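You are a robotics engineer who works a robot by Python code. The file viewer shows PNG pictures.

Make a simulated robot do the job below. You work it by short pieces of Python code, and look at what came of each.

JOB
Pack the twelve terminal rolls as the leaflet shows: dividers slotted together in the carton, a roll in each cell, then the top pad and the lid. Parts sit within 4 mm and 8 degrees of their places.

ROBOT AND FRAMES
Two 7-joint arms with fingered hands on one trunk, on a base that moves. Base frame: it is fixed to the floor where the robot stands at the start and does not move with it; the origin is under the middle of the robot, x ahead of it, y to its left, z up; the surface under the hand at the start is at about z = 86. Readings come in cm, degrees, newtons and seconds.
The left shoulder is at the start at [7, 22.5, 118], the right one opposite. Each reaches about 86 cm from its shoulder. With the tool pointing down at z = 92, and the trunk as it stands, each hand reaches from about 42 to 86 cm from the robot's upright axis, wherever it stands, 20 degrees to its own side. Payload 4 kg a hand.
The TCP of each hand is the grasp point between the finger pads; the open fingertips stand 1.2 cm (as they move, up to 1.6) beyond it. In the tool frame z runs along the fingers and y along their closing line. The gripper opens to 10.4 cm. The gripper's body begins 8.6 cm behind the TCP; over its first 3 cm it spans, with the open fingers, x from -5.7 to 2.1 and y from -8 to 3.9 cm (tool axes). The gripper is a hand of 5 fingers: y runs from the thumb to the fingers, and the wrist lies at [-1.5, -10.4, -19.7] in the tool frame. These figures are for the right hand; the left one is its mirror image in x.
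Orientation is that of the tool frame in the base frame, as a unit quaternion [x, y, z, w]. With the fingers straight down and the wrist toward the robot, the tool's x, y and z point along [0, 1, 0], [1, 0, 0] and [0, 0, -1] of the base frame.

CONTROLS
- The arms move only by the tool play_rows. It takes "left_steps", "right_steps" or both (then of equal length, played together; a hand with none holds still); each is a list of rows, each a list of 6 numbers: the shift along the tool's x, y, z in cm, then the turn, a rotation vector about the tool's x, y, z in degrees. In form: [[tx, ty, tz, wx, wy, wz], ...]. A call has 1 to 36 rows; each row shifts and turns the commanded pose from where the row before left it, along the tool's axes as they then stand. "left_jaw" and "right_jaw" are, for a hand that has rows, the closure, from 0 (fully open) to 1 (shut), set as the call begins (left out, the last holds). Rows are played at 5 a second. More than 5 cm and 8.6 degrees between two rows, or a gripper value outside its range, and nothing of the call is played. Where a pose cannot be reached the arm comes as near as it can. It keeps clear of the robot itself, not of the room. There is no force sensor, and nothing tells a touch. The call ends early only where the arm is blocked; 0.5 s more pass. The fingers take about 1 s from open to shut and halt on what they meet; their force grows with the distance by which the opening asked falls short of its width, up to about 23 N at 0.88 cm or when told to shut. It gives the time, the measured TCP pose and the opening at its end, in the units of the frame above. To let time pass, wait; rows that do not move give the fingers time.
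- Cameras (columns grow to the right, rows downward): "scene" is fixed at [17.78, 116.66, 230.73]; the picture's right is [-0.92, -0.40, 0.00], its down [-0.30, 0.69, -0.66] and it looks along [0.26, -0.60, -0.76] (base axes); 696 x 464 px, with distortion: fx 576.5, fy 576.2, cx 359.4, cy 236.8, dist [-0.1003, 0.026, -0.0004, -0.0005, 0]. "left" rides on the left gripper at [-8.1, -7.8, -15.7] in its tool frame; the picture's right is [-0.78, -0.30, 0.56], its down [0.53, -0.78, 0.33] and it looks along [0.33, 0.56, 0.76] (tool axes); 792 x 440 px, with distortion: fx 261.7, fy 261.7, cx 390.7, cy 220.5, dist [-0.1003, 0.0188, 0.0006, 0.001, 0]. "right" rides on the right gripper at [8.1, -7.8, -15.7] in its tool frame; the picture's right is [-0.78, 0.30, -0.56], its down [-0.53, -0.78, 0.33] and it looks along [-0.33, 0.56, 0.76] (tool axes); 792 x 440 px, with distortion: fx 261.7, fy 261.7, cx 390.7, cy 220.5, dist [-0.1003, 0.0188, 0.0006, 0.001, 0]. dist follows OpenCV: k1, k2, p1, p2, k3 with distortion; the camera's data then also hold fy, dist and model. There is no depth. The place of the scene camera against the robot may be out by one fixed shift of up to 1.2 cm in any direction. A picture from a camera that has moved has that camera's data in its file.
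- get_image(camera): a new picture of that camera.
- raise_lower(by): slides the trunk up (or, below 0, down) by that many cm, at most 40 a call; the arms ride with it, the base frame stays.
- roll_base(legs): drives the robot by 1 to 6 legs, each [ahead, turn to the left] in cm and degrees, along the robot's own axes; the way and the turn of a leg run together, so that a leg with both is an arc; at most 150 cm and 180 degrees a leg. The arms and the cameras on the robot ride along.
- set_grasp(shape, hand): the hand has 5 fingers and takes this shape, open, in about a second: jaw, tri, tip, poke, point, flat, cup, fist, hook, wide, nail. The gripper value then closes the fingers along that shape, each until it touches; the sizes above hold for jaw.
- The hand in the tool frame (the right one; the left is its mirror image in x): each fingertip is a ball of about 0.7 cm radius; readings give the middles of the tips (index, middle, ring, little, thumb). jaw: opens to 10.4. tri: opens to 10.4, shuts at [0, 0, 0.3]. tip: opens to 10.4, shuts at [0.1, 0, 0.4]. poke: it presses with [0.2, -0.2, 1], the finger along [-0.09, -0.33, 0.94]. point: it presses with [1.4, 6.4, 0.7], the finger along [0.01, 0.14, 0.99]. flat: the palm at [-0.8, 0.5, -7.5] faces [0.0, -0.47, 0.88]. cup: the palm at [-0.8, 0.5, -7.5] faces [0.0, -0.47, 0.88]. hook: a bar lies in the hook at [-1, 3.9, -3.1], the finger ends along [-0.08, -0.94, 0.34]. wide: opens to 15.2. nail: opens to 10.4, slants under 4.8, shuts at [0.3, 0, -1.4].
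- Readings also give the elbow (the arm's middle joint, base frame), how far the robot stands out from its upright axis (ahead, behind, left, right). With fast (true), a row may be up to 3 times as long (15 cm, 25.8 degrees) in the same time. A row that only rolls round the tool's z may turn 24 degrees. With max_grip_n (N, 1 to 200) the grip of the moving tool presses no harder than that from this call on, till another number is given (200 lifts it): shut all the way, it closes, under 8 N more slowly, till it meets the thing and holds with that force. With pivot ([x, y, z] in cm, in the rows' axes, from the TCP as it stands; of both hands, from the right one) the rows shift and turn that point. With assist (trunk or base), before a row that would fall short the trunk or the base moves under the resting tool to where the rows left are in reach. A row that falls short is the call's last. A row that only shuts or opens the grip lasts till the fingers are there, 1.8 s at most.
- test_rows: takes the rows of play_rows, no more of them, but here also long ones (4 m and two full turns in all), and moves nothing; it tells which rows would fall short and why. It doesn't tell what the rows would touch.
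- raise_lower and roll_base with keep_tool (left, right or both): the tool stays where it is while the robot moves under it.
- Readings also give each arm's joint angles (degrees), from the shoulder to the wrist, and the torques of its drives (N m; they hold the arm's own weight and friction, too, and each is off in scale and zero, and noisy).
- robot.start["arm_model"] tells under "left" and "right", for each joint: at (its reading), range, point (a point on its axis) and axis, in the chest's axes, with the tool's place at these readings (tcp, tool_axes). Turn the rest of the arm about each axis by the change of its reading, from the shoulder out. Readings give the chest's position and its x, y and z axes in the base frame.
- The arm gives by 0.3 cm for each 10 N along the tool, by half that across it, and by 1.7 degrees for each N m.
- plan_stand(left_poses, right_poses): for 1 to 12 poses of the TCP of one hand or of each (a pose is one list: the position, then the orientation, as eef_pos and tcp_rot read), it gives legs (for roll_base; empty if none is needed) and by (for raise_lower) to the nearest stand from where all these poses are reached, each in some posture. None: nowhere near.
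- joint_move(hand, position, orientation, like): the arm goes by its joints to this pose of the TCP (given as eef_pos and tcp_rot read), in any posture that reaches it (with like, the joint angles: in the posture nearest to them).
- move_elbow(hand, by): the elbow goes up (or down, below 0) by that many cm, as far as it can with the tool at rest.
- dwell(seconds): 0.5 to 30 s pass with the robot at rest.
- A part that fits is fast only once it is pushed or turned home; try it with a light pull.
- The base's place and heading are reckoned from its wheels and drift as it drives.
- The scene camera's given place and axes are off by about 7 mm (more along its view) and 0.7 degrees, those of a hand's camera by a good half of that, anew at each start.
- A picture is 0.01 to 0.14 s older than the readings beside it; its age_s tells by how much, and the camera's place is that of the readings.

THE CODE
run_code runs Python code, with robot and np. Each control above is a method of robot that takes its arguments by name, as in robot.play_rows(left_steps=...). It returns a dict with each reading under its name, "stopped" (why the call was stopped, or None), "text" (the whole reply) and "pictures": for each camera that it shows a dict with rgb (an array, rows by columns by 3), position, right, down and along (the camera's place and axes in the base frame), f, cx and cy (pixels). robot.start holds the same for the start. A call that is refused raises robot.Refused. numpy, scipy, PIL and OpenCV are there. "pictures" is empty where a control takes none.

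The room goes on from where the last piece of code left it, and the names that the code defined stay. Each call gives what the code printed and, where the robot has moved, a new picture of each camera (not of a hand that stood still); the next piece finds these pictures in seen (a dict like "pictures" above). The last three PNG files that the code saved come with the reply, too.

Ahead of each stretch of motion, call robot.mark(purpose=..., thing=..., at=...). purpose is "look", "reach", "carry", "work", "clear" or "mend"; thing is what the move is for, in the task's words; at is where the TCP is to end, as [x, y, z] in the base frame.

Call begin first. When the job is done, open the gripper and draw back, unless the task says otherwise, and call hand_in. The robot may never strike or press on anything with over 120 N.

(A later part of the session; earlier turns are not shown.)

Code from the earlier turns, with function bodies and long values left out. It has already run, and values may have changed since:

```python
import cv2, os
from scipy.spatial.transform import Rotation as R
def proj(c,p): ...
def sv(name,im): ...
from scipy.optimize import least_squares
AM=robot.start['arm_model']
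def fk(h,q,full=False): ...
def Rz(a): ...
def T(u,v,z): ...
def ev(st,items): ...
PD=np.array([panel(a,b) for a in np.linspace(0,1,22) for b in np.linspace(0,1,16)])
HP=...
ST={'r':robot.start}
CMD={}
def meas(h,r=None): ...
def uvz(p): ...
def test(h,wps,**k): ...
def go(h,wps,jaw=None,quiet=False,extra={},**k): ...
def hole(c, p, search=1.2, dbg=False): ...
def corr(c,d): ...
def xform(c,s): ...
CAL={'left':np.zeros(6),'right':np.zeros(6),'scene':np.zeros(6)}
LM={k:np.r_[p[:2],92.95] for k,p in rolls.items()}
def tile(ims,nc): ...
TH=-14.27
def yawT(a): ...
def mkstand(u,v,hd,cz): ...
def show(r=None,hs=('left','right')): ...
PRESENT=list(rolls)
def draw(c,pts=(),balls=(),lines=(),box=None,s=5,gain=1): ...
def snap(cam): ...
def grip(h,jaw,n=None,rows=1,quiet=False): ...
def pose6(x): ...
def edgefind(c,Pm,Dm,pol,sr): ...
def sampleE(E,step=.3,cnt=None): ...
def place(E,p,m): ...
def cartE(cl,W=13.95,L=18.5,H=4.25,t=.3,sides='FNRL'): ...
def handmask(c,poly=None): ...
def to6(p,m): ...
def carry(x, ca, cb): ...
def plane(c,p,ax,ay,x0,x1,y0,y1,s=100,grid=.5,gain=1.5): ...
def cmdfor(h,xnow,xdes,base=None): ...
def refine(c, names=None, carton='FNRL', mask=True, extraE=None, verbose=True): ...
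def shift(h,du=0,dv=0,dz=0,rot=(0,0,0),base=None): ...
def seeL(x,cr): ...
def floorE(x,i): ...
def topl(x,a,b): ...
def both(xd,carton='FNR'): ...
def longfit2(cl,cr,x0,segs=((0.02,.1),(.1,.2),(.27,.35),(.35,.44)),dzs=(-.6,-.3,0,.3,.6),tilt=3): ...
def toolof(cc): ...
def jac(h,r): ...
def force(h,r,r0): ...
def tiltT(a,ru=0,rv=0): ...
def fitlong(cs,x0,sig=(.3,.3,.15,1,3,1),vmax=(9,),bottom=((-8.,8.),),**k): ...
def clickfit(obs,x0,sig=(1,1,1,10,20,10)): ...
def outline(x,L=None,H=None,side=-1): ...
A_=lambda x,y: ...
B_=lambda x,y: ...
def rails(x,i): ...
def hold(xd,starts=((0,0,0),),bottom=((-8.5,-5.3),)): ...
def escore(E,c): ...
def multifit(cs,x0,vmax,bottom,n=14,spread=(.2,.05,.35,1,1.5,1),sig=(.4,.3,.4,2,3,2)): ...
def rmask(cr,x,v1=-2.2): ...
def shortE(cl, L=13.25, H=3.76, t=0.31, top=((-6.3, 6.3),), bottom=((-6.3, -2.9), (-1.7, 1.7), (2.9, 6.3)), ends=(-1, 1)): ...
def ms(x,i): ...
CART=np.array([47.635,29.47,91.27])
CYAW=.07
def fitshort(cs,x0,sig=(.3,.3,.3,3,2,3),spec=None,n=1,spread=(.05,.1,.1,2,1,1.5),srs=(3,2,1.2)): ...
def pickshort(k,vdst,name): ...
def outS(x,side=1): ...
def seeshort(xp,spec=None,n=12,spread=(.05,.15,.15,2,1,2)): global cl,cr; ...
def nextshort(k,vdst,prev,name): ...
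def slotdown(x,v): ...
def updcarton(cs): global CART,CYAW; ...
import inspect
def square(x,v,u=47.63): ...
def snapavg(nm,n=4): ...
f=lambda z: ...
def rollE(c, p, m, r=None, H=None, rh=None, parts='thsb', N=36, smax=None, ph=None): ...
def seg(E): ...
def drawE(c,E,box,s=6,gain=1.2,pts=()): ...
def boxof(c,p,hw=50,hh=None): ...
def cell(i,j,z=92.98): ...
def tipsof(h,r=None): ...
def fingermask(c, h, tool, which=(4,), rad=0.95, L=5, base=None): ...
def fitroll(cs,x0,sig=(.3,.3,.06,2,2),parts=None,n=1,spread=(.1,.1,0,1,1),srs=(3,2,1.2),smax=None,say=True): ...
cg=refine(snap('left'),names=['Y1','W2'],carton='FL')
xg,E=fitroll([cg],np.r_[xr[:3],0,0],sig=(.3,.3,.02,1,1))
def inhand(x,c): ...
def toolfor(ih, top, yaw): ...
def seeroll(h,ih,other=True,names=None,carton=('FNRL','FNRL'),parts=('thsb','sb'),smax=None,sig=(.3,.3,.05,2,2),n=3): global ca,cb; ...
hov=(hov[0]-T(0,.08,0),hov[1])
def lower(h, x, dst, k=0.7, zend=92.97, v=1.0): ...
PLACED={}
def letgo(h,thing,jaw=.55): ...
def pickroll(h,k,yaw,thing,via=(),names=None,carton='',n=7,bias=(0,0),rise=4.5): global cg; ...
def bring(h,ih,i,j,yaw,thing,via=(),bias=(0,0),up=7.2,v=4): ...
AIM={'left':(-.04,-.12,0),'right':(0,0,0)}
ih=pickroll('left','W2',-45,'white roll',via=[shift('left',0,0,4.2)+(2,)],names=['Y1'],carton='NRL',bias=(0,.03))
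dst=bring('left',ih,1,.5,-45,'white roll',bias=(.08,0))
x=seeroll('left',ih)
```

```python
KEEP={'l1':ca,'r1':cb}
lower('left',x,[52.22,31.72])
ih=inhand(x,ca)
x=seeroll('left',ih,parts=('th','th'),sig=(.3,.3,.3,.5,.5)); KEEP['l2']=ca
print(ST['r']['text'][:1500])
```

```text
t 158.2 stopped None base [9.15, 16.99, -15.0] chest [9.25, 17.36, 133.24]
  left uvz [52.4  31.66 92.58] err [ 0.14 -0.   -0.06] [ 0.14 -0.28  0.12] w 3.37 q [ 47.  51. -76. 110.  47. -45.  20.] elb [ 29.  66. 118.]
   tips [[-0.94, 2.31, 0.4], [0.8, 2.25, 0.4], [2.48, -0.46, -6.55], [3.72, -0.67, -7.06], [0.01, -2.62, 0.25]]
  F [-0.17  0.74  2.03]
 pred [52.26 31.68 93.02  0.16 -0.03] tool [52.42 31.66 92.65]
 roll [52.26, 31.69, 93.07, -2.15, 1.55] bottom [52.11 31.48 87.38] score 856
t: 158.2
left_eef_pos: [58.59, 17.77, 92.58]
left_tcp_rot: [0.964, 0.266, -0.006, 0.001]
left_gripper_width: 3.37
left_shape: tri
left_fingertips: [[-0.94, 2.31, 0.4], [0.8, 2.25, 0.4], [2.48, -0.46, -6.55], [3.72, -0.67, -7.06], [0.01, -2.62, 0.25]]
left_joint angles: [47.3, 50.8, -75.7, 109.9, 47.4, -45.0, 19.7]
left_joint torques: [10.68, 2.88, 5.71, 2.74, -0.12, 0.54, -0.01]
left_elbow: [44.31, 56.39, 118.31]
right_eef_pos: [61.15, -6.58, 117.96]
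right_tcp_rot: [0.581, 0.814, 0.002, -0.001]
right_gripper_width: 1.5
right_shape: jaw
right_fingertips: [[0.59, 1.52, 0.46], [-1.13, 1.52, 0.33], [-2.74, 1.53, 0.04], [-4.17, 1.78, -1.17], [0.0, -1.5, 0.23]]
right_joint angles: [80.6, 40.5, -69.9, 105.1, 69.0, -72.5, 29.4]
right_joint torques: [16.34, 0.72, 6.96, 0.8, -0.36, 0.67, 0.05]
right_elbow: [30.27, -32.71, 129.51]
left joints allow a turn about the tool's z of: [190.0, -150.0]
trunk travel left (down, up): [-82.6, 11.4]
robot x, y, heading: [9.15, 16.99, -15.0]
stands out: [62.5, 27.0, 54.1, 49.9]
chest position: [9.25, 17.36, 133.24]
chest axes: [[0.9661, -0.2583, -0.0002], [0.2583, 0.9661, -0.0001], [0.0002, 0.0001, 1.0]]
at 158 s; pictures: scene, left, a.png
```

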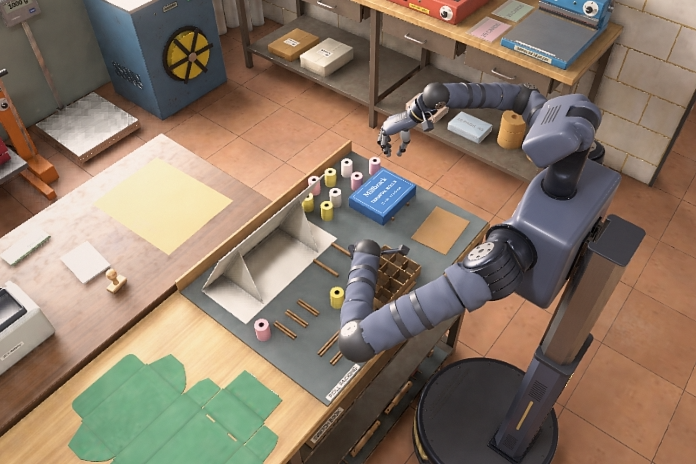

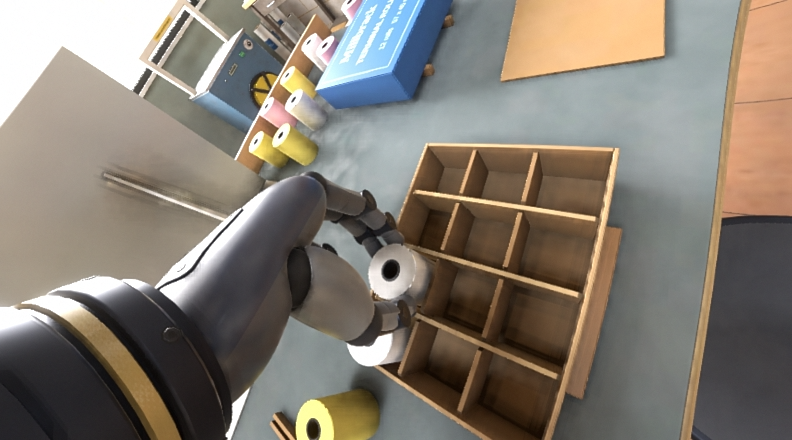

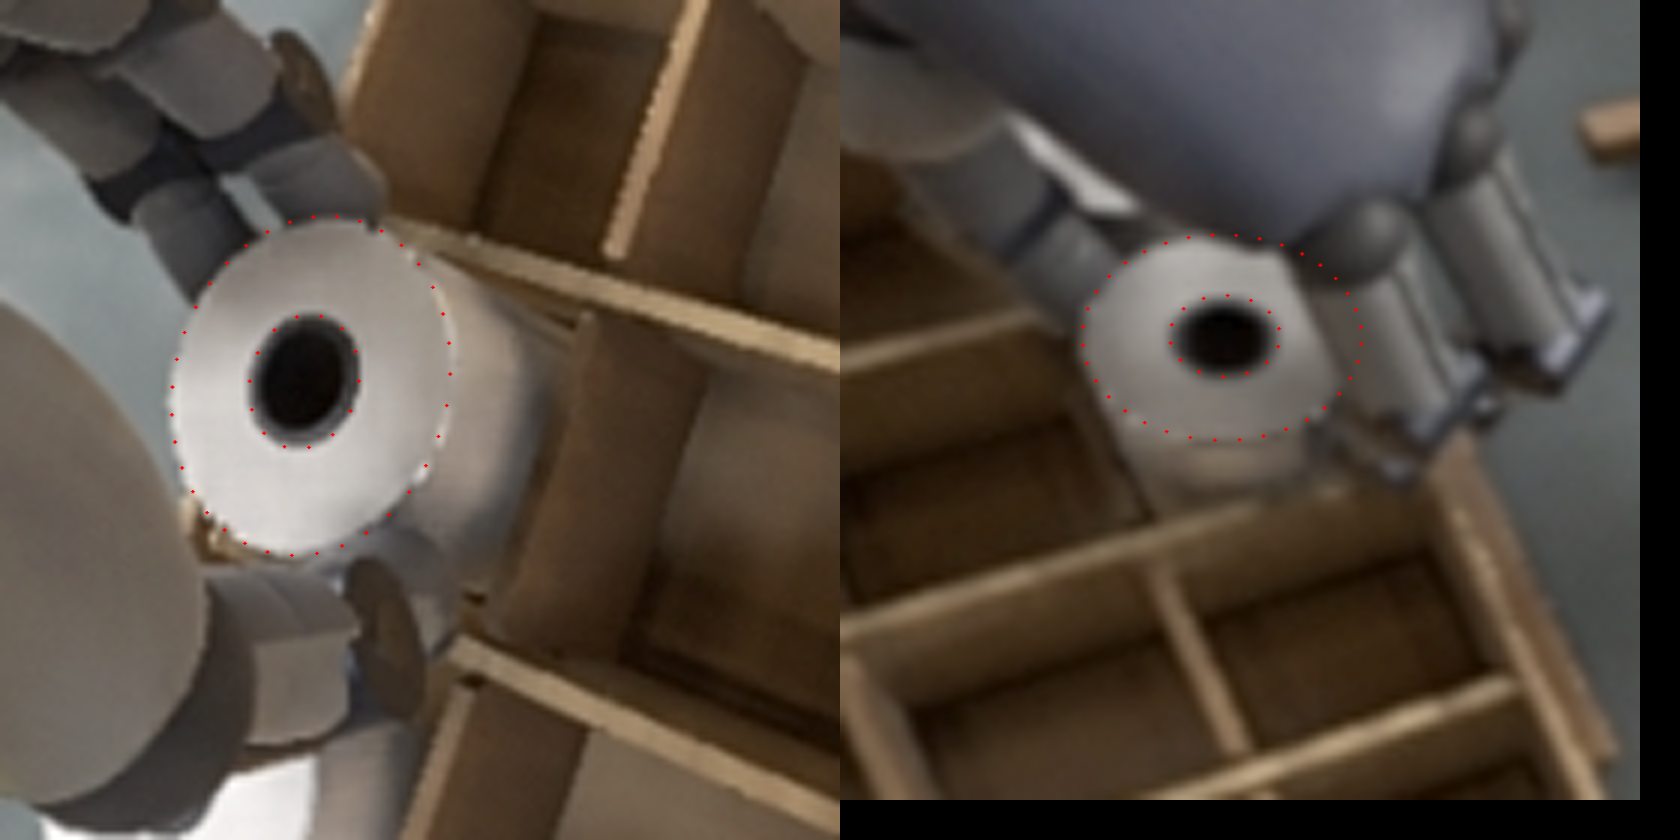

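```python
print(type(HP),np.array(HP).shape if not isinstance(HP,dict) else HP.keys()); print(np.array(HP).round(1).tolist()[:60] if not isinstance(HP,dict) else '')
PDa=np.array(PD); print(PDa.shape); pu=np.array([uvz(p) for p in PDa]); print(pu.min(0),pu.max(0))
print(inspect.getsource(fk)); print(AM['right']['range'])
for hd,cz in ((12,120),(16,118),(20,120),(20,125),(25,125)):
    st=mkstand(4.9,18.9,hd,cz); print(hd,cz)
    ev(st,[(k,'right',LM[k]-[0,0,.4],yawT(y)) for k,y in (('W4',15),('Y3',40),('Y4',15),('P2',20))]+[('c','right',T(*cell(-1,-1.5)),yawT(45)),('ch','right',T(*cell(-1,-1.5,101)),yawT(45))])
```

```text
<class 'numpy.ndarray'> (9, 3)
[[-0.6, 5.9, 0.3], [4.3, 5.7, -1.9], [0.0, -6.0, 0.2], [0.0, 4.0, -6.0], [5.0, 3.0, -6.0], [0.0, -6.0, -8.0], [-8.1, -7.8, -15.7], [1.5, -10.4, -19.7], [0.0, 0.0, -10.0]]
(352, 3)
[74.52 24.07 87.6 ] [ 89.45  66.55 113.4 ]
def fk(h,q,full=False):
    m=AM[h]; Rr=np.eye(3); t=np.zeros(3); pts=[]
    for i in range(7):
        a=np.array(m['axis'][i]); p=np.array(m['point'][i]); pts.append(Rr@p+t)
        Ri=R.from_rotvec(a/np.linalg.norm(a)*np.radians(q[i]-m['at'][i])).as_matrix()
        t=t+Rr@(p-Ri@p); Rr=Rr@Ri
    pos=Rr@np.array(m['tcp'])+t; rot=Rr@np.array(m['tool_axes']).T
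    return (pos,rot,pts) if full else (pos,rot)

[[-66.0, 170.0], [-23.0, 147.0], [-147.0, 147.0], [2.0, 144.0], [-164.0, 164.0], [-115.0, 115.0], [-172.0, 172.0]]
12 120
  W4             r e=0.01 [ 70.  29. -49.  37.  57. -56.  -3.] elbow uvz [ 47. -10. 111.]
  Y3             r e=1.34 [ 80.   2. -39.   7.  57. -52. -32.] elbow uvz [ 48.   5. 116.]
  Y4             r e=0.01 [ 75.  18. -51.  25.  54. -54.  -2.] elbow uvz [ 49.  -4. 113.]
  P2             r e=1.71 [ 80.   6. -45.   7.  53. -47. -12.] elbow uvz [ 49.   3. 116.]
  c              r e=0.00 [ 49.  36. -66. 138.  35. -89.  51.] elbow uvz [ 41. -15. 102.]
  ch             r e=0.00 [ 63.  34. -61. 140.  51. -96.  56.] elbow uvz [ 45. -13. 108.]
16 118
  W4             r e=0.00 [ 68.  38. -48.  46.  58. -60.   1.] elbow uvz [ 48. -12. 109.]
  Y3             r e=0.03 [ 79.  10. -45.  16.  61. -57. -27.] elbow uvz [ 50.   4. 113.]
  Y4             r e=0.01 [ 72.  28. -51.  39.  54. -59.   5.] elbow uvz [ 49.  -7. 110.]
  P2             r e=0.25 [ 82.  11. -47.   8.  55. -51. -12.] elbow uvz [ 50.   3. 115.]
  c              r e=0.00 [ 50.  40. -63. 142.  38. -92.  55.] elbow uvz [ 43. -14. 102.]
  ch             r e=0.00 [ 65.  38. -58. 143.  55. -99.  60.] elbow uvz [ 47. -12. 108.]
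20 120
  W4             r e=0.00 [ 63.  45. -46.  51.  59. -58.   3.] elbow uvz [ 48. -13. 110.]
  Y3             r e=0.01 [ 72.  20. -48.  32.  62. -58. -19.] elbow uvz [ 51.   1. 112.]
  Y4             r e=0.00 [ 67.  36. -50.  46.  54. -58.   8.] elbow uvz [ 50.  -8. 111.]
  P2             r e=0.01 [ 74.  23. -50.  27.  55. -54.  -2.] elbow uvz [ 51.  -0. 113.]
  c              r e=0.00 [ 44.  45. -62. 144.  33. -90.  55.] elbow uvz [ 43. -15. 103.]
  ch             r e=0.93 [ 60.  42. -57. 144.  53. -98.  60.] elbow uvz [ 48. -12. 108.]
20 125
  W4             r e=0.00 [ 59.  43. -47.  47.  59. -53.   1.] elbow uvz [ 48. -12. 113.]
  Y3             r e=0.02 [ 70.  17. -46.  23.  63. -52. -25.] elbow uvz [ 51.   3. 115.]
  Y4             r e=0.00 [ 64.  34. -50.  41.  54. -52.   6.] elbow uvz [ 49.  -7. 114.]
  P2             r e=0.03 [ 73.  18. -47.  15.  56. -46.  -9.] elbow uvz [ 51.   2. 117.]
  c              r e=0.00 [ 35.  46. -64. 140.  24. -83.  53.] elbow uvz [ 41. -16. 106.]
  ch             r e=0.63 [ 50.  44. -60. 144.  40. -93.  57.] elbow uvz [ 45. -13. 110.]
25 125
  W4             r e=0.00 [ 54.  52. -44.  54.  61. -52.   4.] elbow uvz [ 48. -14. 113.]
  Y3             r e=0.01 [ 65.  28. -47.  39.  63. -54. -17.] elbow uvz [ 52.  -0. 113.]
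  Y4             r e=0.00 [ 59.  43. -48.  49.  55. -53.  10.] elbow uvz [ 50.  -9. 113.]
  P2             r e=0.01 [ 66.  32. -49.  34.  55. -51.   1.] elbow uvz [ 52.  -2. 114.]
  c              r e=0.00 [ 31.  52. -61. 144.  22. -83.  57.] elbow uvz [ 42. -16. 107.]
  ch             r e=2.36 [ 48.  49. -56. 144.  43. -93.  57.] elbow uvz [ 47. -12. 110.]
at 158 s; pictures: none, as the robot has not moved
```

```python
for hd,cz in ((19,120),(20,122)):
    st=mkstand(4.9,18.9,hd,cz); print(hd,cz)
    ev(st,[(k,'right',LM[k]+[0,0,dz],yawT(y)) for k,y,dz in (('Y3',45,-.4),('Y3',45,7),('P2',20,-.4),('P2',20,7),('Y2',12,-.4),('P4',0,-.4))]+[('c%g %g %g'%(i,j,z),'right',T(*cell(i,j,z)),yawT(45)) for i,j in ((-1,-.5),(0,-1.5),(-1,1.5)) for z in (92.6,100)])
    ev(st,[('park','left',T(54,52,101),yawT(-90)),('park','left',T(54,52,101),yawT(-75)),('P1','left',LM['P1'],yawT(-45)),('P1','left',LM['P1'],yawT(-30)),('P1','left',LM['P1']+[0,0,7],yawT(-30)),('Y1','left',LM['Y1'],yawT(-75)),('c','left',T(*cell(0,1.5)),yawT(-75)),('c','left',T(*cell(-1,-1.5)),yawT(-75))])
c=KEEP['r1']; sv('a.png',draw(c,pts=[p for p in PDa if uvz(p)[1]<25],box=(130,0,480,300),s=4))
```

```text
19 120
  Y3             r e=0.02 [ 75.  15. -44.  22.  64. -58. -31.] elbow uvz [ 51.   3. 113.]
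  Y3             r e=0.01 [ 80.  18. -45.  28.  64. -65. -26.] elbow uvz [ 52.   2. 116.]
  P2             r e=0.01 [ 75.  20. -50.  23.  55. -53.  -4.] elbow uvz [ 51.   1. 113.]
  P2             r e=0.01 [ 81.  23. -50.  28.  54. -61.  -1.] elbow uvz [ 52.  -1. 116.]
  Y2             r e=0.00 [ 62.  32. -56.  74.  39. -71.  41.] elbow uvz [ 49.  -7. 108.]
  P4             r e=0.00 [ 51.  61. -45.  78.  53. -62.  31.] elbow uvz [ 41. -22. 110.]
  c-1 -0.5 92.6  r e=0.00 [ 48.  35. -66. 137.  31. -93.  57.] elbow uvz [ 45.  -9. 102.]
  c-1 -0.5 100   r e=0.00 [  61.   33.  -62.  139.   46. -100.   62.] elbow uvz [ 48.  -7. 107.]
  c0 -1.5 92.6   r e=0.00 [ 46.  46. -60. 136.  38. -83.  49.] elbow uvz [ 43. -16. 104.]
  c0 -1.5 100    r e=0.00 [ 58.  45. -56. 138.  51. -91.  52.] elbow uvz [ 46. -14. 108.]
  c-1 1.5 92.6   r e=0.00 [ 54.  19. -72. 123.  29. -95.  60.] elbow uvz [ 46.   0. 102.]
  c-1 1.5 100    r e=0.00 [  65.   17.  -68.  125.   41. -101.   64.] elbow uvz [ 49.   2. 107.]
  park           l e=0.00 [  66.   26.  -41.   69.   92. -105.  -70.] elbow uvz [ 27.  64. 109.]
  park           l e=0.00 [ 64.  31. -42.  77.  91. -96. -55.] elbow uvz [ 24.  66. 109.]
  P1             l e=0.01 [ 70.  23. -38.  33.  77. -80. -66.] elbow uvz [ 28.  63. 111.]
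  P1             l e=0.01 [ 65.  29. -43.  50.  75. -71. -43.] elbow uvz [ 25.  65. 109.]
  P1             l e=0.01 [ 71.  30. -42.  52.  76. -78. -39.] elbow uvz [ 26.  66. 112.]
  Y1             l e=0.00 [ 56.  27. -49.  83.  86. -84. -52.] elbow uvz [ 24.  64. 105.]
  c              l e=0.00 [ 55.  30. -57. 103.  83. -77. -34.] elbow uvz [ 23.  65. 104.]
  c              l e=0.00 [ 59.  18. -71. 111.  71. -71. -10.] elbow uvz [ 28.  59. 104.]
20 122
  Y3             r e=0.02 [ 73.  17. -44.  23.  65. -56. -31.] elbow uvz [ 51.   3. 114.]
  Y3             r e=0.01 [ 77.  20. -46.  31.  64. -64. -25.] elbow uvz [ 52.   1. 116.]
  P2             r e=0.01 [ 73.  22. -49.  24.  55. -51.  -4.] elbow uvz [ 51.   0. 114.]
  P2             r e=0.01 [ 78.  25. -50.  31.  54. -60.   0.] elbow uvz [ 52.  -1. 117.]
  Y2             r e=0.00 [ 60.  34. -56.  74.  38. -69.  42.] elbow uvz [ 49.  -7. 109.]
  P4             r e=0.00 [ 48.  63. -45.  77.  52. -59.  32.] elbow uvz [ 41. -22. 112.]
  c-1 -0.5 92.6  r e=0.00 [ 44.  36. -67. 137.  27. -91.  56.] elbow uvz [ 44. -10. 103.]
  c-1 -0.5 100   r e=0.00 [ 57.  34. -63. 140.  41. -99.  61.] elbow uvz [ 48.  -8. 107.]
  c0 -1.5 92.6   r e=0.00 [ 42.  48. -60. 135.  34. -81.  49.] elbow uvz [ 43. -16. 105.]
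  c0 -1.5 100    r e=0.00 [ 54.  47. -56. 139.  47. -89.  52.] elbow uvz [ 46. -15. 109.]
  c-1 1.5 92.6   r e=0.00 [ 51.  20. -72. 123.  26. -93.  59.] elbow uvz [ 46.  -0. 103.]
  c-1 1.5 100    r e=0.00 [  62.   18.  -69.  126.   38. -100.   63.] elbow uvz [ 49.   2. 108.]
  park           l e=0.00 [  65.   25.  -43.   67.   91. -103.  -72.] elbow uvz [ 26.  64. 111.]
  park           l e=0.00 [ 63.  29. -43.  76.  90. -94. -57.] elbow uvz [ 24.  66. 110.]
  P1             l e=0.01 [ 70.  20. -38.  28.  76. -78. -70.] elbow uvz [ 29.  62. 113.]
  P1             l e=0.01 [ 64.  26. -43.  46.  75. -70. -46.] elbow uvz [ 25.  65. 110.]
  P1             l e=0.01 [ 70.  28. -43.  50.  75. -76. -41.] elbow uvz [ 26.  66. 113.]
  Y1             l e=0.00 [ 55.  26. -50.  81.  85. -83. -54.] elbow uvz [ 24.  63. 106.]
  c              l e=0.00 [ 53.  29. -58. 101.  81. -76. -36.] elbow uvz [ 22.  64. 105.]
  c              l e=0.00 [ 57.  17. -72. 109.  70. -69. -12.] elbow uvz [ 27.  59. 105.]
at 158 s; pictures: a.png
```

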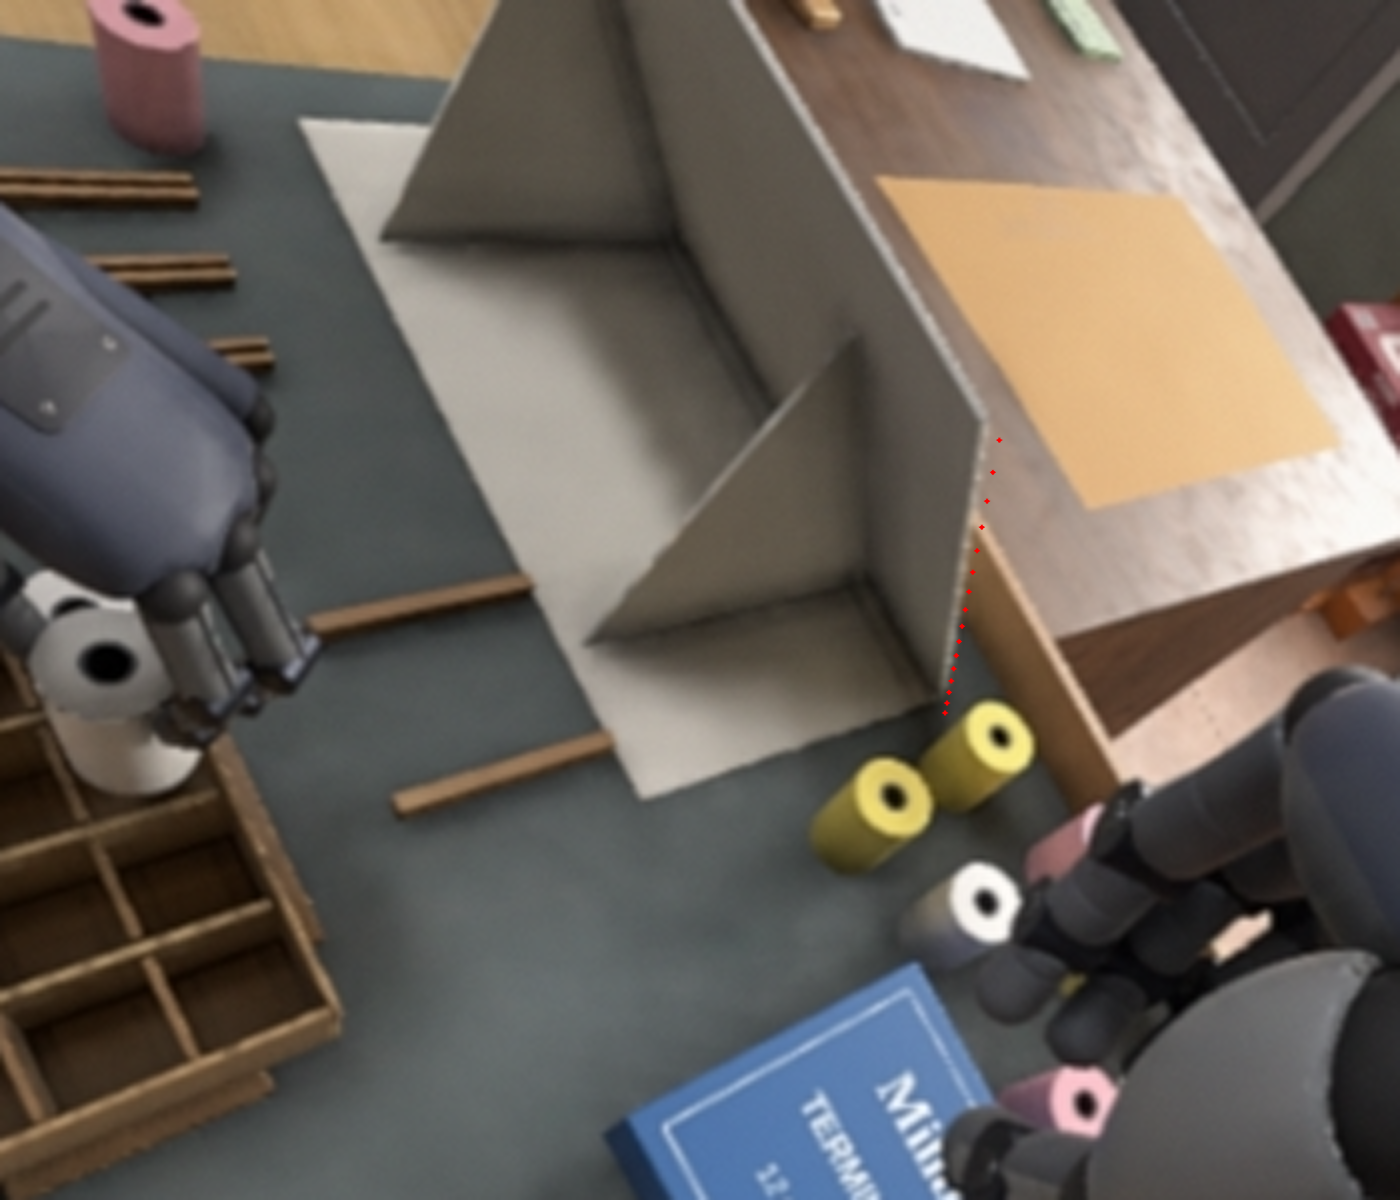

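```python
ev(mkstand(4.9,18.9,20,121),[('now','right',CMD['right'][0],CMD['right'][1]),('park','left',T(53,52,102),yawT(-75))])
PLACED['W2']=(1,.5)
letgo('left','white roll')
robot.mark(purpose='clear',thing='white roll',at=T(53,52,102).tolist())
go('left',[shift('left',0,0,4.5)+(2,),(T(53,40,101),yawT(-58)),(T(53,52,102),yawT(-75))],blend=3)
cl0=refine(snap('left'),names=['Y1']); cr0=refine(snap('right'))
robot.mark(purpose='reach',thing='white roll',at=(LM['W3']-[0,0,.4]).tolist())
r=robot.roll_base(legs=[[0,20.7]],keep_tool='both'); ST['r']=r; show()
r=robot.raise_lower(by=-12,keep_tool='both'); ST['r']=r; show()
sv('a.png',tile([snap('left')['rgb'],snap('right')['rgb']],1))
```

```text
now            r e=0.00 [ 74.  62. -37. 115.  78. -98.  31.] elbow uvz [ 44. -21. 118.]
  park           l e=0.00 [ 63.  31. -42.  79.  91. -96. -55.] elbow uvz [ 24.  66. 109.]
t 162.0 stopped None base [9.15, 16.99, -15.0] chest [9.25, 17.18, 132.87]
  left uvz [ 53.03  52.18 101.9 ] err [ 0.03  0.18 -0.1 ] [-0.08 -0.14  0.07] w 4.66 q [ 58.  73. -70.  94. 114. -60. -65.] elb [ 23.  72. 127.]
   tips [[-0.81, 2.98, 0.39], [0.84, 3.0, 0.42], [2.52, -0.75, -5.51], [3.56, -0.77, -6.17], [-0.01, -3.07, 0.31]]
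left trim [-0.01  0.04 -0.04 -0.03 -0.01  0.02] holes [('Y1', 0.2)] edge (np.int64(281), np.float64(0.19))
right trim [-0.03 -0.05  0.03 -0.02  0.12  0.04] holes [('Y1', 0.2), ('Y2', 0.1), ('Y3', 0.1), ('W3', 0.1), ('P3', 0.1)] edge (np.int64(278), np.float64(0.17))
t 165.8 stopped None base [9.37, 16.74, 5.6] chest [9.3, 17.08, 133.3]
  left uvz [ 53.01  52.05 101.82] err [ 0.01  0.05 -0.18] [-0.03  0.11  0.19] w 4.66 q [ 67.  37. -72.  74. 105. -71. -67.] elb [ 21.  68. 123.]
   tips [[-0.81, 2.98, 0.39], [0.84, 3.0, 0.42], [2.52, -0.75, -5.51], [3.56, -0.77, -6.17], [-0.01, -3.07, 0.31]]
  right uvz [ 61.07   8.53 117.88] err [ 0.23 -0.12 -0.01] [-0.19 -0.17 -0.  ] w 1.5 q [ 75.  74. -64. 123.  72. -70.  36.] elb [ 40. -26. 131.]
   tips [[0.59, 1.52, 0.46], [-1.13, 1.52, 0.33], [-2.74, 1.53, 0.04], [-4.17, 1.78, -1.17], [0.0, -1.5, 0.23]]
t 168.2 stopped None base [9.37, 16.74, 5.5] chest [9.25, 17.06, 121.47]
  left uvz [ 53.14  51.94 101.83] err [ 0.14 -0.06 -0.17] [0.   0.   0.19] w 4.66 q [ 78.  39. -69.  78. 109. -80. -58.] elb [ 22.  69. 117.]
   tips [[-0.81, 2.98, 0.39], [0.84, 3.0, 0.42], [2.52, -0.75, -5.51], [3.56, -0.77, -6.17], [-0.01, -3.07, 0.31]]
  right uvz [ 60.82   8.6  118.1 ] err [-0.03 -0.05  0.21] [-0.19 -0.17 -0.  ] w 1.5 q [ 90.  68. -58. 115.  83. -88.  32.] elb [ 42. -24. 122.]
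   tips [[0.59, 1.52, 0.46], [-1.13, 1.52, 0.33], [-2.74, 1.53, 0.04], [-4.17, 1.78, -1.17], [0.0, -1.5, 0.23]]
at 168 s; pictures: scene, left, a.png
```

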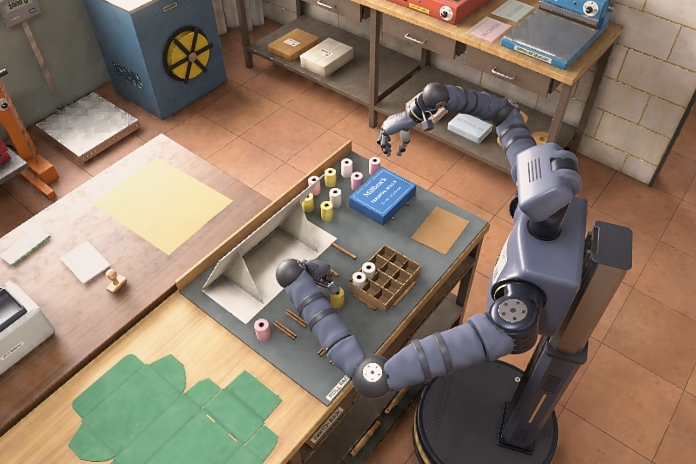

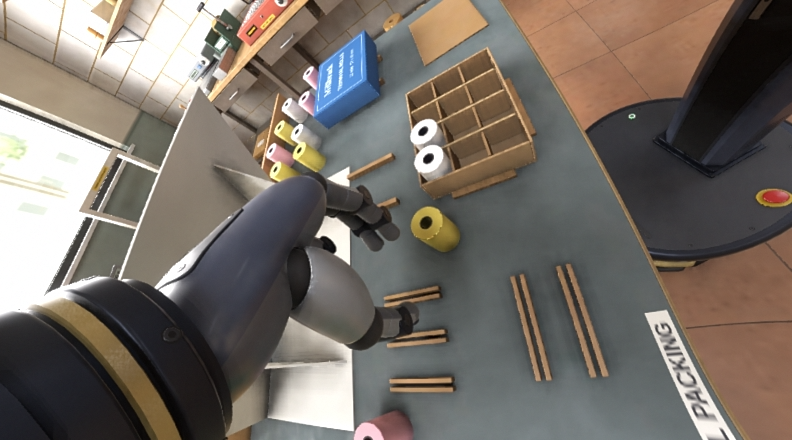

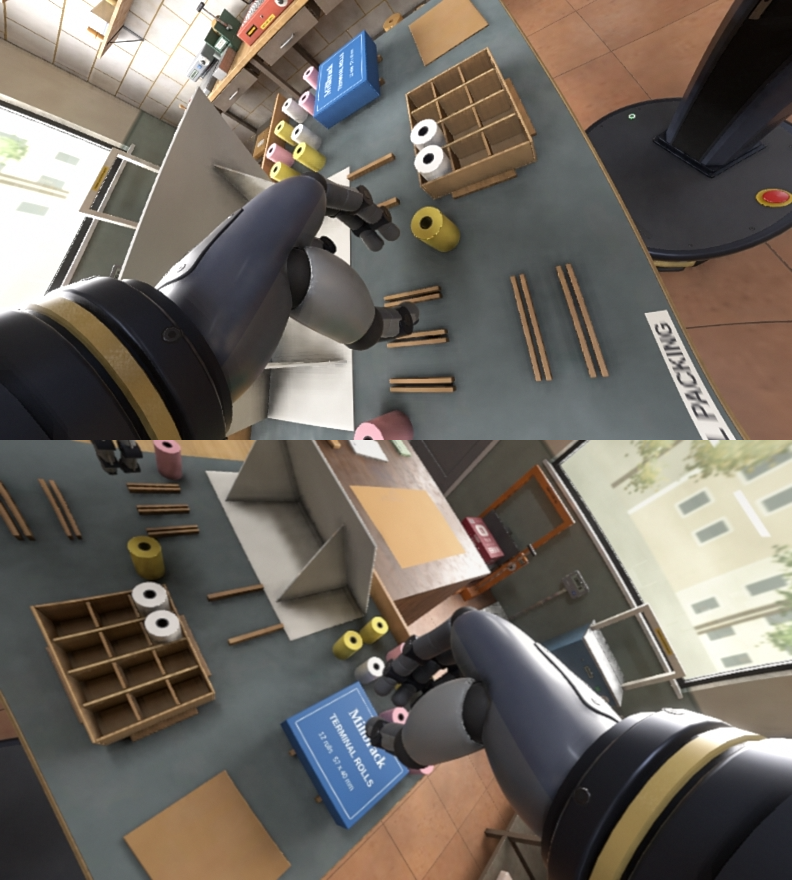

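```python
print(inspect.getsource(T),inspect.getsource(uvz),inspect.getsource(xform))
def reloc(cs,namesl,piv=None):
    # planar move of the world as the robot now reckons it: rotation about piv, shift
    piv=T(*CART) if piv is None else piv
    def W(x,P): return (np.atleast_2d(P)-piv)@Rz(x[2]).T+piv+[x[0],x[1],x[3]]
    cs=[handmask(corr(c,CAL[c['name']])) for c in cs]
    x=np.zeros(4)
    for it,sr in enumerate((None,3,1.5)):
        dat=[]
        for c,nm in zip(cs,namesl):
            ob=[(k,hole(c,W(x,LM[k])[0],search=1.2)) for k in nm]; ob=[o for o in ob if o[1] is not None]; ed=None
            if sr:
                E=place(cartE(None,t=.27 if c['name']=='left' else .3,sides='NRL'),*pose6(np.r_[CART,0,0,CYAW])); Pm,Dm,Pl,cn=sampleE(E,.5)
                q,n,ok,m=edgefind(c,W(x,Pm),Dm,Pl,sr); ed=(Pm,q,n,ok)
            dat.append((ob,ed))
        def f(y):
            r=[y[:4]/np.array([1,1,1,.1])]
            for i,(c,(ob,ed)) in enumerate(zip(cs,dat)):
                d=y[4+6*i:10+6*i]; cc=corr(c,d*np.array([.05]*3+[.08]*3)); r.append(d)
                for k,o in ob: r.append((proj(cc,W(y,LM[k]))[0]-o)/.2)
                if ed: r.append(((proj(cc,W(y,ed[0]))-ed[1])*ed[2]).sum(1)[ed[3]]/1.)
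            return np.concatenate(r)
        s=least_squares(f,np.r_[x,np.zeros(6*len(cs))],loss='soft_l1'); x=s.x[:4]
        print(x.round(3),[[k for k,o in d[0]] for d in dat],np.abs(s.fun).mean().round(2))
    return x,W
print('before turn'); 
xw,W=reloc([snap('left'),snap('right')],[PRESENT,PRESENT])
```

```text
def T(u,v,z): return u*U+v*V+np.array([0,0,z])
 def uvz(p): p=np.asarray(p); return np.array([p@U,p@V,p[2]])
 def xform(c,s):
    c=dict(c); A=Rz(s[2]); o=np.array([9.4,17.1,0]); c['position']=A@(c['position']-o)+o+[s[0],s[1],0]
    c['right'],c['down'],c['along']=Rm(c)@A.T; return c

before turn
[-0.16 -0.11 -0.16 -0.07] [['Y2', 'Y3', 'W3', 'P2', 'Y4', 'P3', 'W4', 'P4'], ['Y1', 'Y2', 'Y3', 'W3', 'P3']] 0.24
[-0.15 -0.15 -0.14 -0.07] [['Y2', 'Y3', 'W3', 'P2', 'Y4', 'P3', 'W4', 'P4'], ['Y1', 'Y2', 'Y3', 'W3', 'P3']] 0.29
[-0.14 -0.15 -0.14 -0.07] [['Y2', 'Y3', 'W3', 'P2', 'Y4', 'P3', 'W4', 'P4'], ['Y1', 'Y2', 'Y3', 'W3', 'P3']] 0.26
at 168 s; pictures: none, as the robot has not moved
```

```python
def applyW(x,W):
    global CART,CYAW,PDa
    x=np.r_[x[:3],0]
    for k in list(LM): LM[k]=W(x,LM[k])[0]
    PDa=W(x,PDa); CART=uvz(W(x,T(*CART))[0]); CYAW+=x[2]; print('CART',CART,CYAW)
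applyW(xw,W)
def cylmask(c,mk,top,L,r=2.15):
    a=np.linspace(0,6.283,20); P=np.vstack([top+np.c_[r*np.cos(a),r*np.sin(a),np.full(20,z)] for z in (.1,-L)])
    if ((P-c['position'])@c['along']).min()<2: return
    cv2.fillConvexPoly(mk,cv2.convexHull(proj(c,P).round().astype(np.int32)),1)
def ballmask(c,mk,p,r):
    d=(p-c['position'])@c['along']
    if d>3 and d/np.linalg.norm(p-c['position'])>.45: cv2.circle(mk,tuple(int(round(a)) for a in proj(c,p)[0]),int(r*c['f']/d*1.1+1),1,-1)
HELD={'left':None,'right':None}
def scenemask(c,held=True):
    handmask(c); mk=c['mask']
    for k,(i,j) in PLACED.items(): cylmask(c,mk,T(*cell(i,j)),1.9)
    for h in ('left','right'):
        p,m=meas(h); sx=1 if h=='right' else -1
        for t in tipsof(h): 
            for s in (0,1.5,3): ballmask(c,mk,p+m@(t+[0,0,-s]),1.1)
        if h!=c['name']:
            for q,r in (((-1.5,2,-6),3.6),((0,-4,-6),2.5),((-1.5,-1,-10),4.5),((-1.5,-5,-14),4.5),((-1.5,-10,-19.7),5)): ballmask(c,mk,p+m@(np.array(q)*[sx,1,1]),r)
        if held and HELD[h] is not None: cylmask(c,mk,p+m@HELD[h][0],5.8,2.3)
    return c
def refine(c,names=None,carton='FNRL',verbose=True):
    c0=scenemask(corr(c,CAL[c['name']]))
    ob=[(k,hole(c0,LM[k],search=.6)) for k in (names if names is not None else PRESENT)]; ob=[o for o in ob if o[1] is not None]
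    E=place(cartE(None,t=.27 if c['name']=='left' else .3,sides=carton),*pose6(np.r_[CART,0,0,CYAW]))
    d=np.zeros(6); sg=np.array([.06]*3+[.1]*3)
    for sr in (2.5,1.5):
        if E:
            Pm,Dm,Pl,cn=sampleE(E,.4); q,n,ok,m=edgefind(corr(c0,d),Pm,Dm,Pl,sr)
        def f(y):
            cc=corr(c0,y*sg); r=[y/2]*4
            if E: r.append(((proj(cc,Pm)-q)*n).sum(1)[ok]/.6)
            for k,o in ob: r+=[(proj(cc,LM[k])[0]-o)/.3]*3
            return np.concatenate(r)
        s=least_squares(f,d/sg,loss='cauchy'); d=s.x*sg
    cc=corr(c0,d); cc['trim']=d
    if verbose: print(c['name'],'trim',d,'holes',[(k,round(float(np.linalg.norm(proj(cc,LM[k])[0]-o)),1)) for k,o in ob],'edge',(ok.sum(),np.median(np.abs(((proj(cc,Pm)-q)*n).sum(1)[ok])).round(2)) if E else None)
    return cc
cl=refine(snap('left')); cr=refine(snap('right')); KEEP['l3']=cl; KEEP['r3']=cr
for k in PRESENT: print(k,uvz(LM[k]))
g=LM['W3']-[0,0,.42]
robot.mark(purpose='reach',thing='white roll',at=g.tolist())
r=robot.set_grasp(shape='tip',hand='right'); ST['r']=r; show(hs=('right',))
wp=[(T(72,9,106),yawT(26)),(g+[0,0,6],yawT(20)),(g+[0,0,2.5],yawT(20),2)]
test('right',wp)
```

```text
CART [47.57 29.23 91.27] 0.07690534206855945
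left trim [-0.02 -0.02 -0.03 -0.05  0.01 -0.03] holes [('Y2', 0.1), ('Y3', 0.1), ('W3', 0.0), ('P2', 0.1), ('Y4', 0.1), ('P3', 0.0), ('W4', 0.1), ('P4', 0.2)] edge (np.int64(255), np.float64(0.16))
right trim [ 0.02 -0.02 -0.07  0.    0.08  0.01] holes [('Y1', 0.2), ('Y2', 0.2), ('Y3', 0.1), ('W3', 0.1), ('P3', 0.1)] edge (np.int64(261), np.float64(0.16))
P1 [63.41 66.07 92.73]
Y1 [53.88 44.37 92.73]
Y2 [79.12 19.19 92.74]
Y3 [86.99 20.08 92.74]
W3 [80.88 12.62 92.73]
P2 [90.52 12.54 92.73]
Y4 [88.69  5.96 92.74]
P3 [80.11  1.75 92.74]
W4 [87.31 -1.52 92.74]
P4 [79.96 -8.51 92.74]
t 169.1 stopped None base [9.37, 16.74, 5.5] chest [9.25, 17.06, 121.47]
  right uvz [ 60.82   8.58 118.06] err [-0.02 -0.07  0.17] [-0.3  -0.13 -0.  ] w 9.41 q [ 90.  68. -58. 115.  83. -88.  32.] elb [ 42. -24. 122.]
   tips [[-0.03, 5.83, 0.29], [-0.89, -0.29, -4.5], [-2.59, -0.86, -5.2], [-3.62, -0.94, -5.78], [0.0, -5.84, 0.22]]
10 rows: every row is in reach
right fingertips at the last pose, as now bent (base frame): [[87.3, -7.3, 94.6], [81.3, -8.8, 99.5], [81.1, -10.4, 100.3], [81.0, -11.5, 100.8], [75.7, -8.5, 94.7]]
at 169 s; pictures: scene, right
```

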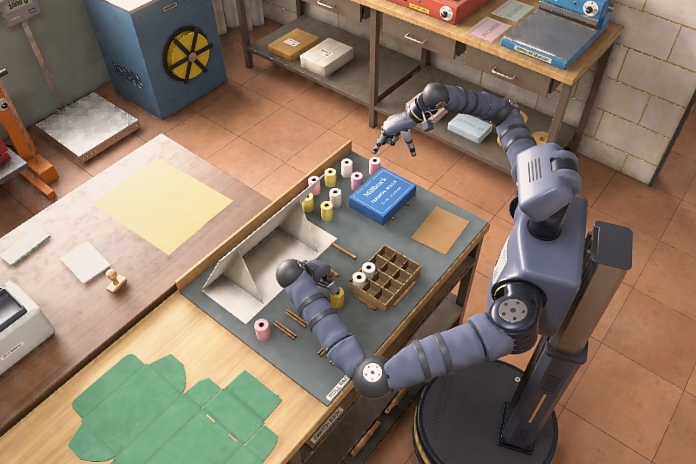

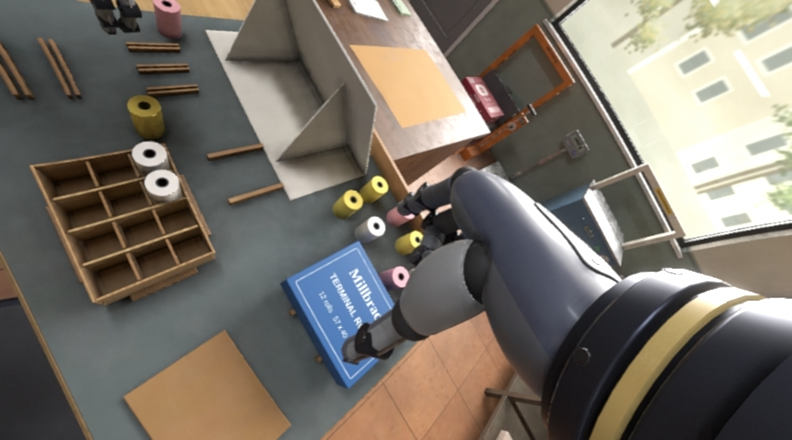

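```python
go('right',wp,jaw=.53,blend=3)
c=refine(snap('right'),carton='NR'); tl=toolof(c); print('tool',uvz(tl[0]))
c['mask']=None
xr,E=fitroll([c],np.r_[uvz(LM['W3'])[:2],92.72,0,0],sig=(.3,.3,.01,.01,.01),n=3,spread=(.15,.15,0,0,0))
tp=tipsof('right'); im=draw(c,balls=[(tl[0]+tl[1]@tp[i],.7) for i in (0,4)],box=(290,170,490,370),s=6,gain=1.3)
sv('a.png',im)
cl=refine(snap('left')); sv('b.png',draw(cl,balls=[(tl[0]+tl[1]@tp[i],.7) for i in (0,4)],box=(230,70,370,200),s=8))
```

```text
t 171.7 stopped None base [9.37, 16.74, 5.5] chest [9.32, 17.08, 121.44]
  right uvz [81.04 12.52 95.04] err [ 0.16 -0.1   0.23] [-0.26 -0.25  0.11] w 4.84 q [ 70.  46. -69.  74.  58. -59.  29.] elb [ 49. -13. 114.]
   tips [[0.04, 3.07, 0.48], [-0.88, -0.3, -4.75], [-2.55, -0.76, -5.55], [-3.63, -0.81, -6.17], [-0.01, -3.15, 0.31]]
numpy/_core/fromnumeric.py:3860: RuntimeWarning: Mean of empty slice.
  return _methods._mean(a, axis=axis, dtype=dtype,
numpy/_core/_methods.py:144: RuntimeWarning: invalid value encountered in scalar divide
  ret = ret.dtype.type(ret / rcount)
right trim [-0.03  0.05 -0.01 -0.03 -0.05  0.04] holes [('Y2', 0.0), ('Y3', 0.0), ('W3', 0.1), ('P3', 0.1)] edge (np.int64(0), np.float64(nan))
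tool [81.05 12.51 95.04]
 roll [80.9, 12.64, 92.73, 0.0, 0.0] bottom [80.9  12.64 87.03] score 1344
left trim [ 0.03 -0.12  0.02 -0.04  0.04 -0.01] holes [('Y2', 0.0), ('Y3', 0.1), ('W3', 0.0), ('P2', 0.0), ('Y4', 0.1), ('P3', 0.1), ('P4', 0.1)] edge (np.int64(262), np.float64(0.16))
at 172 s; pictures: scene, right, a.png, b.png
```

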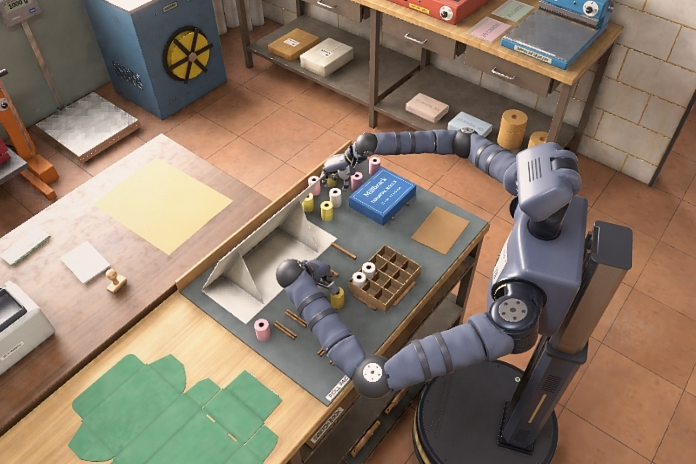

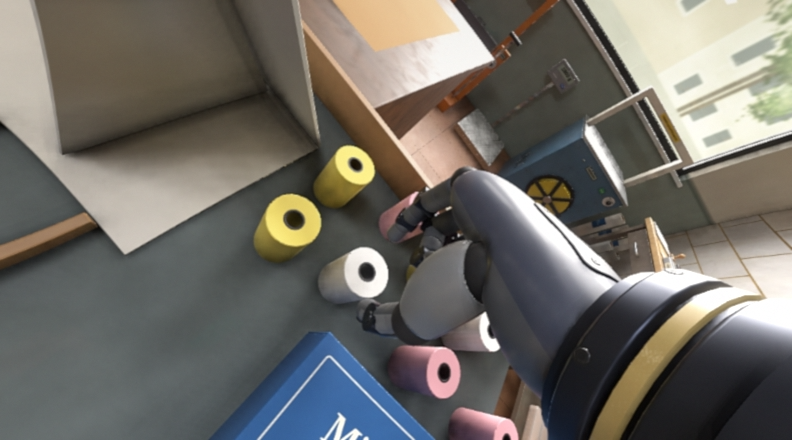

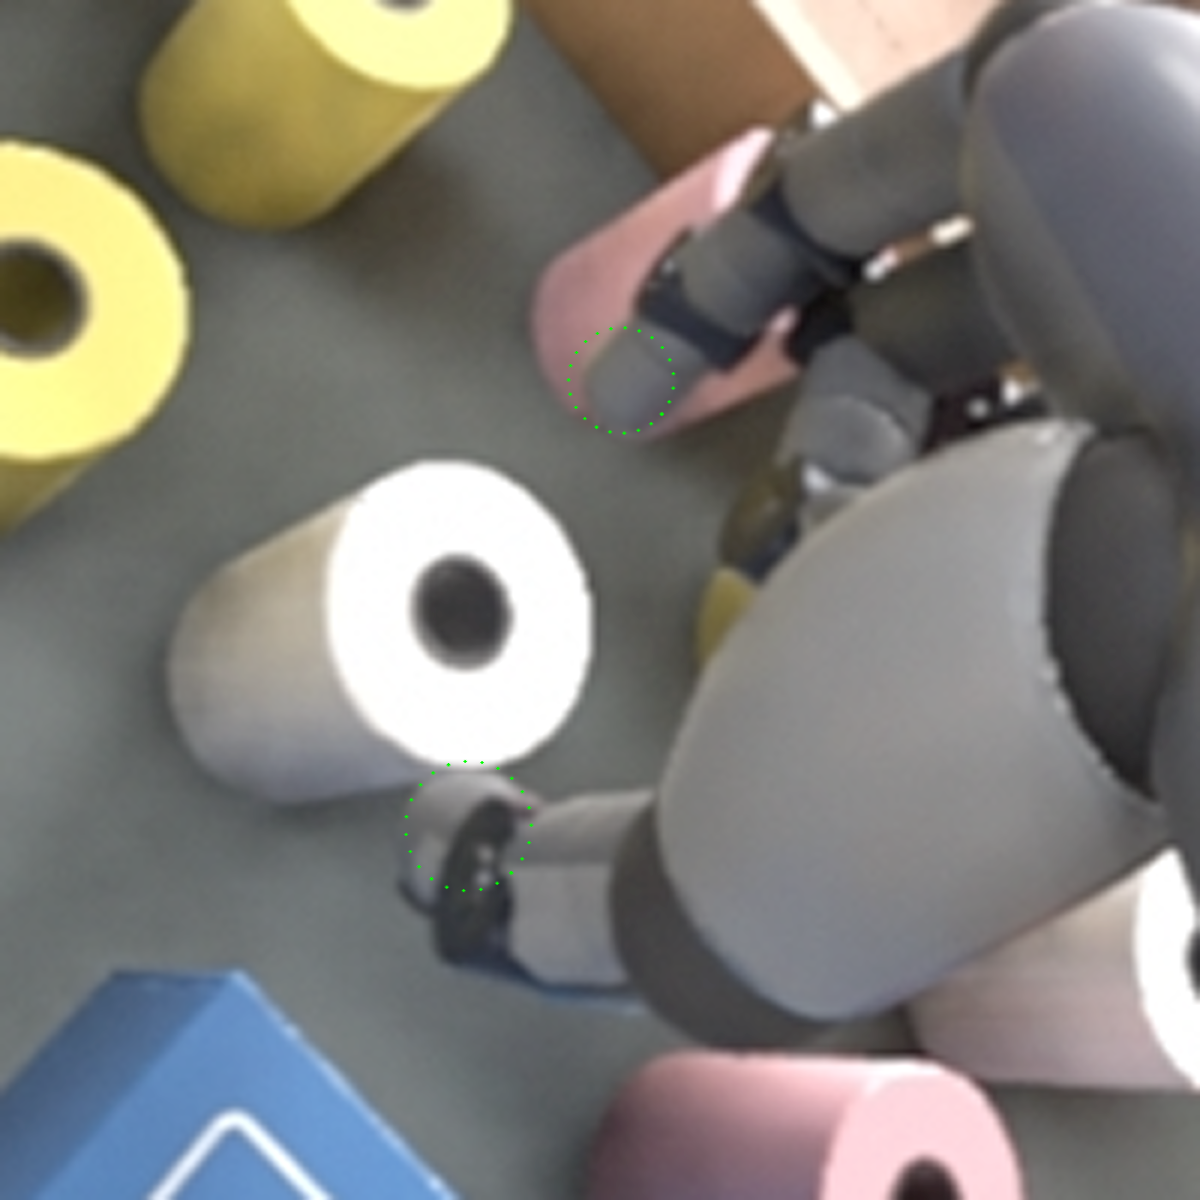

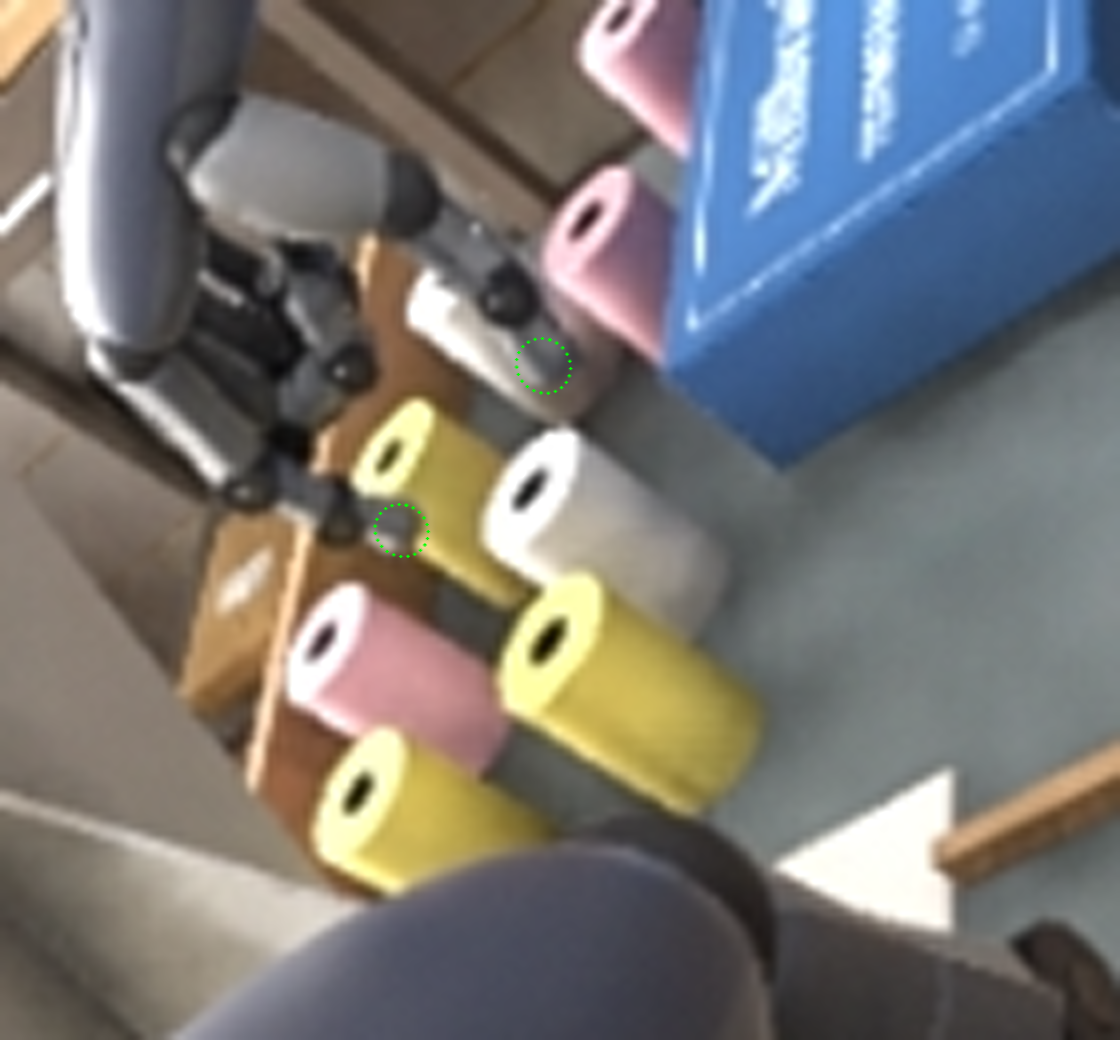

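```python
import warnings; warnings.filterwarnings('ignore')
d=xr[:3]-uvz(tl[0]); print(d)
go('right',[shift('right',d[0],d[1],92.27-uvz(tl[0])[2])],v=1.3,quiet=True)
PRESENT.remove('W3')
c0=refine(snap('right'),carton=''); print('tool before',uvz(toolof(c0)[0]))
grip('right',1,7)
cg=refine(snap('right'),carton=''); cg['mask']=fingermask(cg,'right',toolof(cg))
xg,E=fitroll([cg],np.r_[xr[:3],0,0],sig=(.3,.3,.01,1,1)); ih=inhand(xg,cg); print('tool',uvz(toolof(cg)[0]),ih)
sv('c.png',drawE(cg,E[0],boxof(cg,pose6(xg)[0]-[0,0,2],70),s=7))
```

```text
[-0.15  0.13 -2.32]
right trim [-0.05 -0.   -0.07 -0.02 -0.03  0.  ] holes [('Y2', 0.0), ('Y3', 0.0), ('P3', 0.0)] edge None
tool before [80.83 12.6  92.26]
t 174.3 stopped None base [9.37, 16.74, 5.5] chest [9.33, 17.06, 121.44]
  right uvz [80.89 12.57 92.18] err [ 0.16 -0.18  0.14] [-0.31 -0.1   0.11] w 3.75 q [ 68.  45. -69.  73.  56. -56.  30.] elb [ 48. -13. 113.]
   tips [[-0.04, 2.34, 0.44], [-0.89, -0.39, -4.93], [-2.5, -0.78, -5.75], [-3.53, -0.77, -6.31], [-0.03, -2.57, 0.33]]
right trim [-0.04 -0.01 -0.1   0.01 -0.02  0.02] holes [('Y2', 0.0), ('Y3', 0.1), ('P3', 0.0)] edge None
 roll [80.73, 12.57, 92.72, 0.06, 0.26] bottom [80.7  12.57 87.02] score 875
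tool [80.83 12.6  92.28] (array([-0.  , -0.11, -0.44]), array([-0.01,  0.01, -1.  ]))
at 174 s; pictures: scene, right, c.png
```

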